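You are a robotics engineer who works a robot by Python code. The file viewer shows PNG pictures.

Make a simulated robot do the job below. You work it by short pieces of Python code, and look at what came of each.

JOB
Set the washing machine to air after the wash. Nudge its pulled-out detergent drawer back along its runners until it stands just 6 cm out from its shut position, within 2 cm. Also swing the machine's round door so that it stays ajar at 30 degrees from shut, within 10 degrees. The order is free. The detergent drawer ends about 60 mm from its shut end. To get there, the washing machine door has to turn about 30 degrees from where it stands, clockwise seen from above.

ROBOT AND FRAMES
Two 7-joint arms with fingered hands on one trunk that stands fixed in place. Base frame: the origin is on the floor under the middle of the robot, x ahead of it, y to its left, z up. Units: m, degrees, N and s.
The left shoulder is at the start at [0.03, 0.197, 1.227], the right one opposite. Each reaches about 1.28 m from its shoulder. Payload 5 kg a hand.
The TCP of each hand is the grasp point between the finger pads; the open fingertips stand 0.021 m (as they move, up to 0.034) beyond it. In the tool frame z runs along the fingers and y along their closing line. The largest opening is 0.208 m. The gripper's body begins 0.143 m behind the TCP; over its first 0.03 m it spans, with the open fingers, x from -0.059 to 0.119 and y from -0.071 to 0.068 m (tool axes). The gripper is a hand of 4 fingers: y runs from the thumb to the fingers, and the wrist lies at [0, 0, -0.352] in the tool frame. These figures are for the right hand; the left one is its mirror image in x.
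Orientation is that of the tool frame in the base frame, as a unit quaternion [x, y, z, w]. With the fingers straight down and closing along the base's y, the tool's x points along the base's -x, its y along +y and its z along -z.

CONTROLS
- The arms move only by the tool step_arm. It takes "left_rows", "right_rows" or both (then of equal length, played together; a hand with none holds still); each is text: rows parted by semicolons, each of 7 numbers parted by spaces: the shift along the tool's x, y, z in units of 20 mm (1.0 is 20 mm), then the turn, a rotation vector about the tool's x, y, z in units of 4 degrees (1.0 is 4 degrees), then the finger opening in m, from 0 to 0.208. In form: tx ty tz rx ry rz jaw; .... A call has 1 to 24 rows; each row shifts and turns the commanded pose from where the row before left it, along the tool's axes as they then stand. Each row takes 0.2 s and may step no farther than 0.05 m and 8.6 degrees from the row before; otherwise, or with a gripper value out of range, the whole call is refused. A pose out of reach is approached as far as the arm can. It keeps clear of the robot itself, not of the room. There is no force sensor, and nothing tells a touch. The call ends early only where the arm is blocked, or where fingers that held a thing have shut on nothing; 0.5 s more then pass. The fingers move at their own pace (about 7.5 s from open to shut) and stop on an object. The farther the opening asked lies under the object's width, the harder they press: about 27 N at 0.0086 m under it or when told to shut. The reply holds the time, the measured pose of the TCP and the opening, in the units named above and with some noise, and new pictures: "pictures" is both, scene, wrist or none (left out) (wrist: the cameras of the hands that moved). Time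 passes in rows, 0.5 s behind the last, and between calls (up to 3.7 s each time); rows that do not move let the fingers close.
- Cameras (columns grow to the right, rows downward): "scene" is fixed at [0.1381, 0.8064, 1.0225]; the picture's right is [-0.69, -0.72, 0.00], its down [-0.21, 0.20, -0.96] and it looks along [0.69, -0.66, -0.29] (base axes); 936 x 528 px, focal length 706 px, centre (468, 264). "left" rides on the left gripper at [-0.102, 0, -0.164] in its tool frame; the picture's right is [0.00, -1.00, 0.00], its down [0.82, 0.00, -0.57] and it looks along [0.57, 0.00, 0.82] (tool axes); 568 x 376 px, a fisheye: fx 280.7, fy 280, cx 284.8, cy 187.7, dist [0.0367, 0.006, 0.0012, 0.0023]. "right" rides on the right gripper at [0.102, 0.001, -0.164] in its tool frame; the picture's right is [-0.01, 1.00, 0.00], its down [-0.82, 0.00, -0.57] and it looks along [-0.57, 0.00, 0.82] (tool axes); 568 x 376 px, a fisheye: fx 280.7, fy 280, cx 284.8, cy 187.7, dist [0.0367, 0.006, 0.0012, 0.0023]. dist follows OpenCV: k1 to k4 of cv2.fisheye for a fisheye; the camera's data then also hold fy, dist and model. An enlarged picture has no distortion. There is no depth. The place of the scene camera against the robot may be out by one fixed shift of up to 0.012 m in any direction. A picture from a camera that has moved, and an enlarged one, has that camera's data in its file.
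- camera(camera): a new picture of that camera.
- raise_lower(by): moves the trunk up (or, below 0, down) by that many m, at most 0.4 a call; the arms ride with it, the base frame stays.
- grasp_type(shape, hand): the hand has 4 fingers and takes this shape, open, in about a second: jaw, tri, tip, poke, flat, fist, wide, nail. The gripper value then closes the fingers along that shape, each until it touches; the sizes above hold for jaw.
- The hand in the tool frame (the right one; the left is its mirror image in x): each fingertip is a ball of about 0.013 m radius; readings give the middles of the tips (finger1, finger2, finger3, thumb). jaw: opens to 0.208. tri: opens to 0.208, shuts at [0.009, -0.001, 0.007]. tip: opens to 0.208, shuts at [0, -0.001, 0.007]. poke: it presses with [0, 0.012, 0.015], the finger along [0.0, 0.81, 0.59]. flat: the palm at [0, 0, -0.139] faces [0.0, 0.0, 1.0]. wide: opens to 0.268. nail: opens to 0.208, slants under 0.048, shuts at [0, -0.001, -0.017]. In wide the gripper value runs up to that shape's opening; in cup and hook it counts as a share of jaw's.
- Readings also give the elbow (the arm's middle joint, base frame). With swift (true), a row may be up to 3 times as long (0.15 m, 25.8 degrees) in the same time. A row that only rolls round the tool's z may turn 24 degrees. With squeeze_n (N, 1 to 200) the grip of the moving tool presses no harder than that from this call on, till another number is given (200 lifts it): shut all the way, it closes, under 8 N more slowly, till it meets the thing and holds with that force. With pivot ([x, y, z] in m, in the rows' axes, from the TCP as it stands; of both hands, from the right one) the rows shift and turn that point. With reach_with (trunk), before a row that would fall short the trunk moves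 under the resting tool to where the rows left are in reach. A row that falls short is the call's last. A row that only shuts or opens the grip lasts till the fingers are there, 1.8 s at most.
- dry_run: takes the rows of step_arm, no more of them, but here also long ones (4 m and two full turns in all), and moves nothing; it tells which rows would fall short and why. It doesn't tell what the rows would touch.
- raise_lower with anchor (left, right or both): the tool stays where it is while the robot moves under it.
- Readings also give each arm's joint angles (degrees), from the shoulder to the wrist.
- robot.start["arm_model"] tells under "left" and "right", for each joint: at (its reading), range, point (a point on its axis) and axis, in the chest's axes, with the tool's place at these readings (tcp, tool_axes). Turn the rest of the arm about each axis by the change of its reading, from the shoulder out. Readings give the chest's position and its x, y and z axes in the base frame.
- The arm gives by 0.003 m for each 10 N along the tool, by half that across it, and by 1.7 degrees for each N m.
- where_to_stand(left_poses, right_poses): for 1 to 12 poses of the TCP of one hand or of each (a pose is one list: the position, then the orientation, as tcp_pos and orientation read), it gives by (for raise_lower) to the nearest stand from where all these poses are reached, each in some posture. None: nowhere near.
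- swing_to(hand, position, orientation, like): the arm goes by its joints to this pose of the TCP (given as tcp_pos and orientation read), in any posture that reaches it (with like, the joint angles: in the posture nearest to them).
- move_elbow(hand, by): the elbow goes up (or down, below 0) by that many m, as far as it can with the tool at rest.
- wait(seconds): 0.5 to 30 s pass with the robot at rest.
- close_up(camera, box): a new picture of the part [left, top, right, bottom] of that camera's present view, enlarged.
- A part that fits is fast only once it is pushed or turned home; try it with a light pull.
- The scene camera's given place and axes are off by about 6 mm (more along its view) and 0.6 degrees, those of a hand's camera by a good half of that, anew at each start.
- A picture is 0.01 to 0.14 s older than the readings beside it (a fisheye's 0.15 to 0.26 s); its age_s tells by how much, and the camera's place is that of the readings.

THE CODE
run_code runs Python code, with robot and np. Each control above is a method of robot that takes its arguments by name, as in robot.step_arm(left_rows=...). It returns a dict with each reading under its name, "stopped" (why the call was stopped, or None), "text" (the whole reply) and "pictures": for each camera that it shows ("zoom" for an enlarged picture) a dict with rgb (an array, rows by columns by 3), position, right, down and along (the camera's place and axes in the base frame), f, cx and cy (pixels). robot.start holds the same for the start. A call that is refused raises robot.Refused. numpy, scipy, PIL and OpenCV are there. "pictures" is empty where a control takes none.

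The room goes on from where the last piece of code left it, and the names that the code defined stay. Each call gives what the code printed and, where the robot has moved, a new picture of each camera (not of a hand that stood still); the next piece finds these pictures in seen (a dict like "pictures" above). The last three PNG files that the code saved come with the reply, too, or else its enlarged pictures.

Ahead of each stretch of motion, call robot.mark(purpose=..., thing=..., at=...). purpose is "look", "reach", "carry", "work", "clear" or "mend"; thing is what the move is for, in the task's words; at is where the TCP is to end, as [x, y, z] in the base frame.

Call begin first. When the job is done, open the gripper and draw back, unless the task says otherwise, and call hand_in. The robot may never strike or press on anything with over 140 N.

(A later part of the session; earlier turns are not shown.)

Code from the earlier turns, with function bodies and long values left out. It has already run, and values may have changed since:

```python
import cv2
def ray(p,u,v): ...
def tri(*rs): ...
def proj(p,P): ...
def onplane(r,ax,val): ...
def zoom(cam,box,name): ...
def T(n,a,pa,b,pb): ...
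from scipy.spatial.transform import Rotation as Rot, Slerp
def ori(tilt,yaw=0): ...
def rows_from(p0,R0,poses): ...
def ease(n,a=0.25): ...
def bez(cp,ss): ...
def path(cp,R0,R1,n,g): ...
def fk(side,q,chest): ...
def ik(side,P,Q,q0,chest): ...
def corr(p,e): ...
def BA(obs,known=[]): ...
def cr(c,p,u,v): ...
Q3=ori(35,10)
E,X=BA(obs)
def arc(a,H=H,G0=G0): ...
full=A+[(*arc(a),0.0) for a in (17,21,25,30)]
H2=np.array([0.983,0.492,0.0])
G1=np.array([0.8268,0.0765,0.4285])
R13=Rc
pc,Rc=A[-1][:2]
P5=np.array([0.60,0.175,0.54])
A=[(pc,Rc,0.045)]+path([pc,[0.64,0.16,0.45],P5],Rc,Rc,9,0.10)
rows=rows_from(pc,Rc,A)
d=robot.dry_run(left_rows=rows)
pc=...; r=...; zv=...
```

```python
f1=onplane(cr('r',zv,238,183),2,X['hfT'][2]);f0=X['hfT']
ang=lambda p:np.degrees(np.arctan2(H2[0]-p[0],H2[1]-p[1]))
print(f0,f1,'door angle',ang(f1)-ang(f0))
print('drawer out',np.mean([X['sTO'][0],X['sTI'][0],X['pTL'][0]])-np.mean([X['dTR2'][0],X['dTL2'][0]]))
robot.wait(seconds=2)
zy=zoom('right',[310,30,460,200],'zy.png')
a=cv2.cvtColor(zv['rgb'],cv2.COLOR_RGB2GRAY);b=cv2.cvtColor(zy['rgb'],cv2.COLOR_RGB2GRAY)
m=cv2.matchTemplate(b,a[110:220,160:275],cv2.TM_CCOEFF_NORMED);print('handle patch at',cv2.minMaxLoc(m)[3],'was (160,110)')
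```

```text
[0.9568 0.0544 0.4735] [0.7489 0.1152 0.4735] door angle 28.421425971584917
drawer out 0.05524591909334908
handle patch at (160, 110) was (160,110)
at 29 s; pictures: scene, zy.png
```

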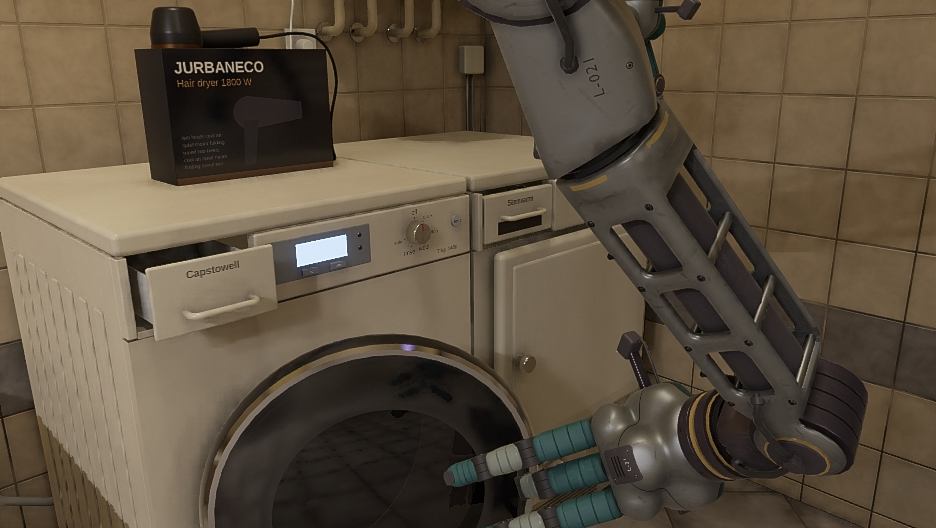

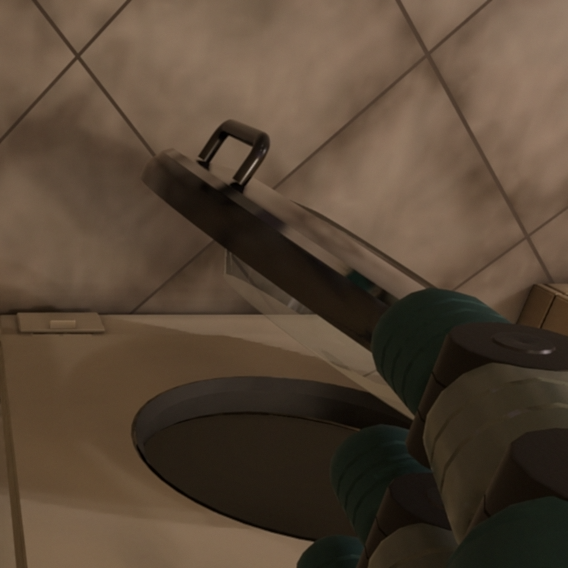

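Request:
hand_in()

```text
Handed in.
```

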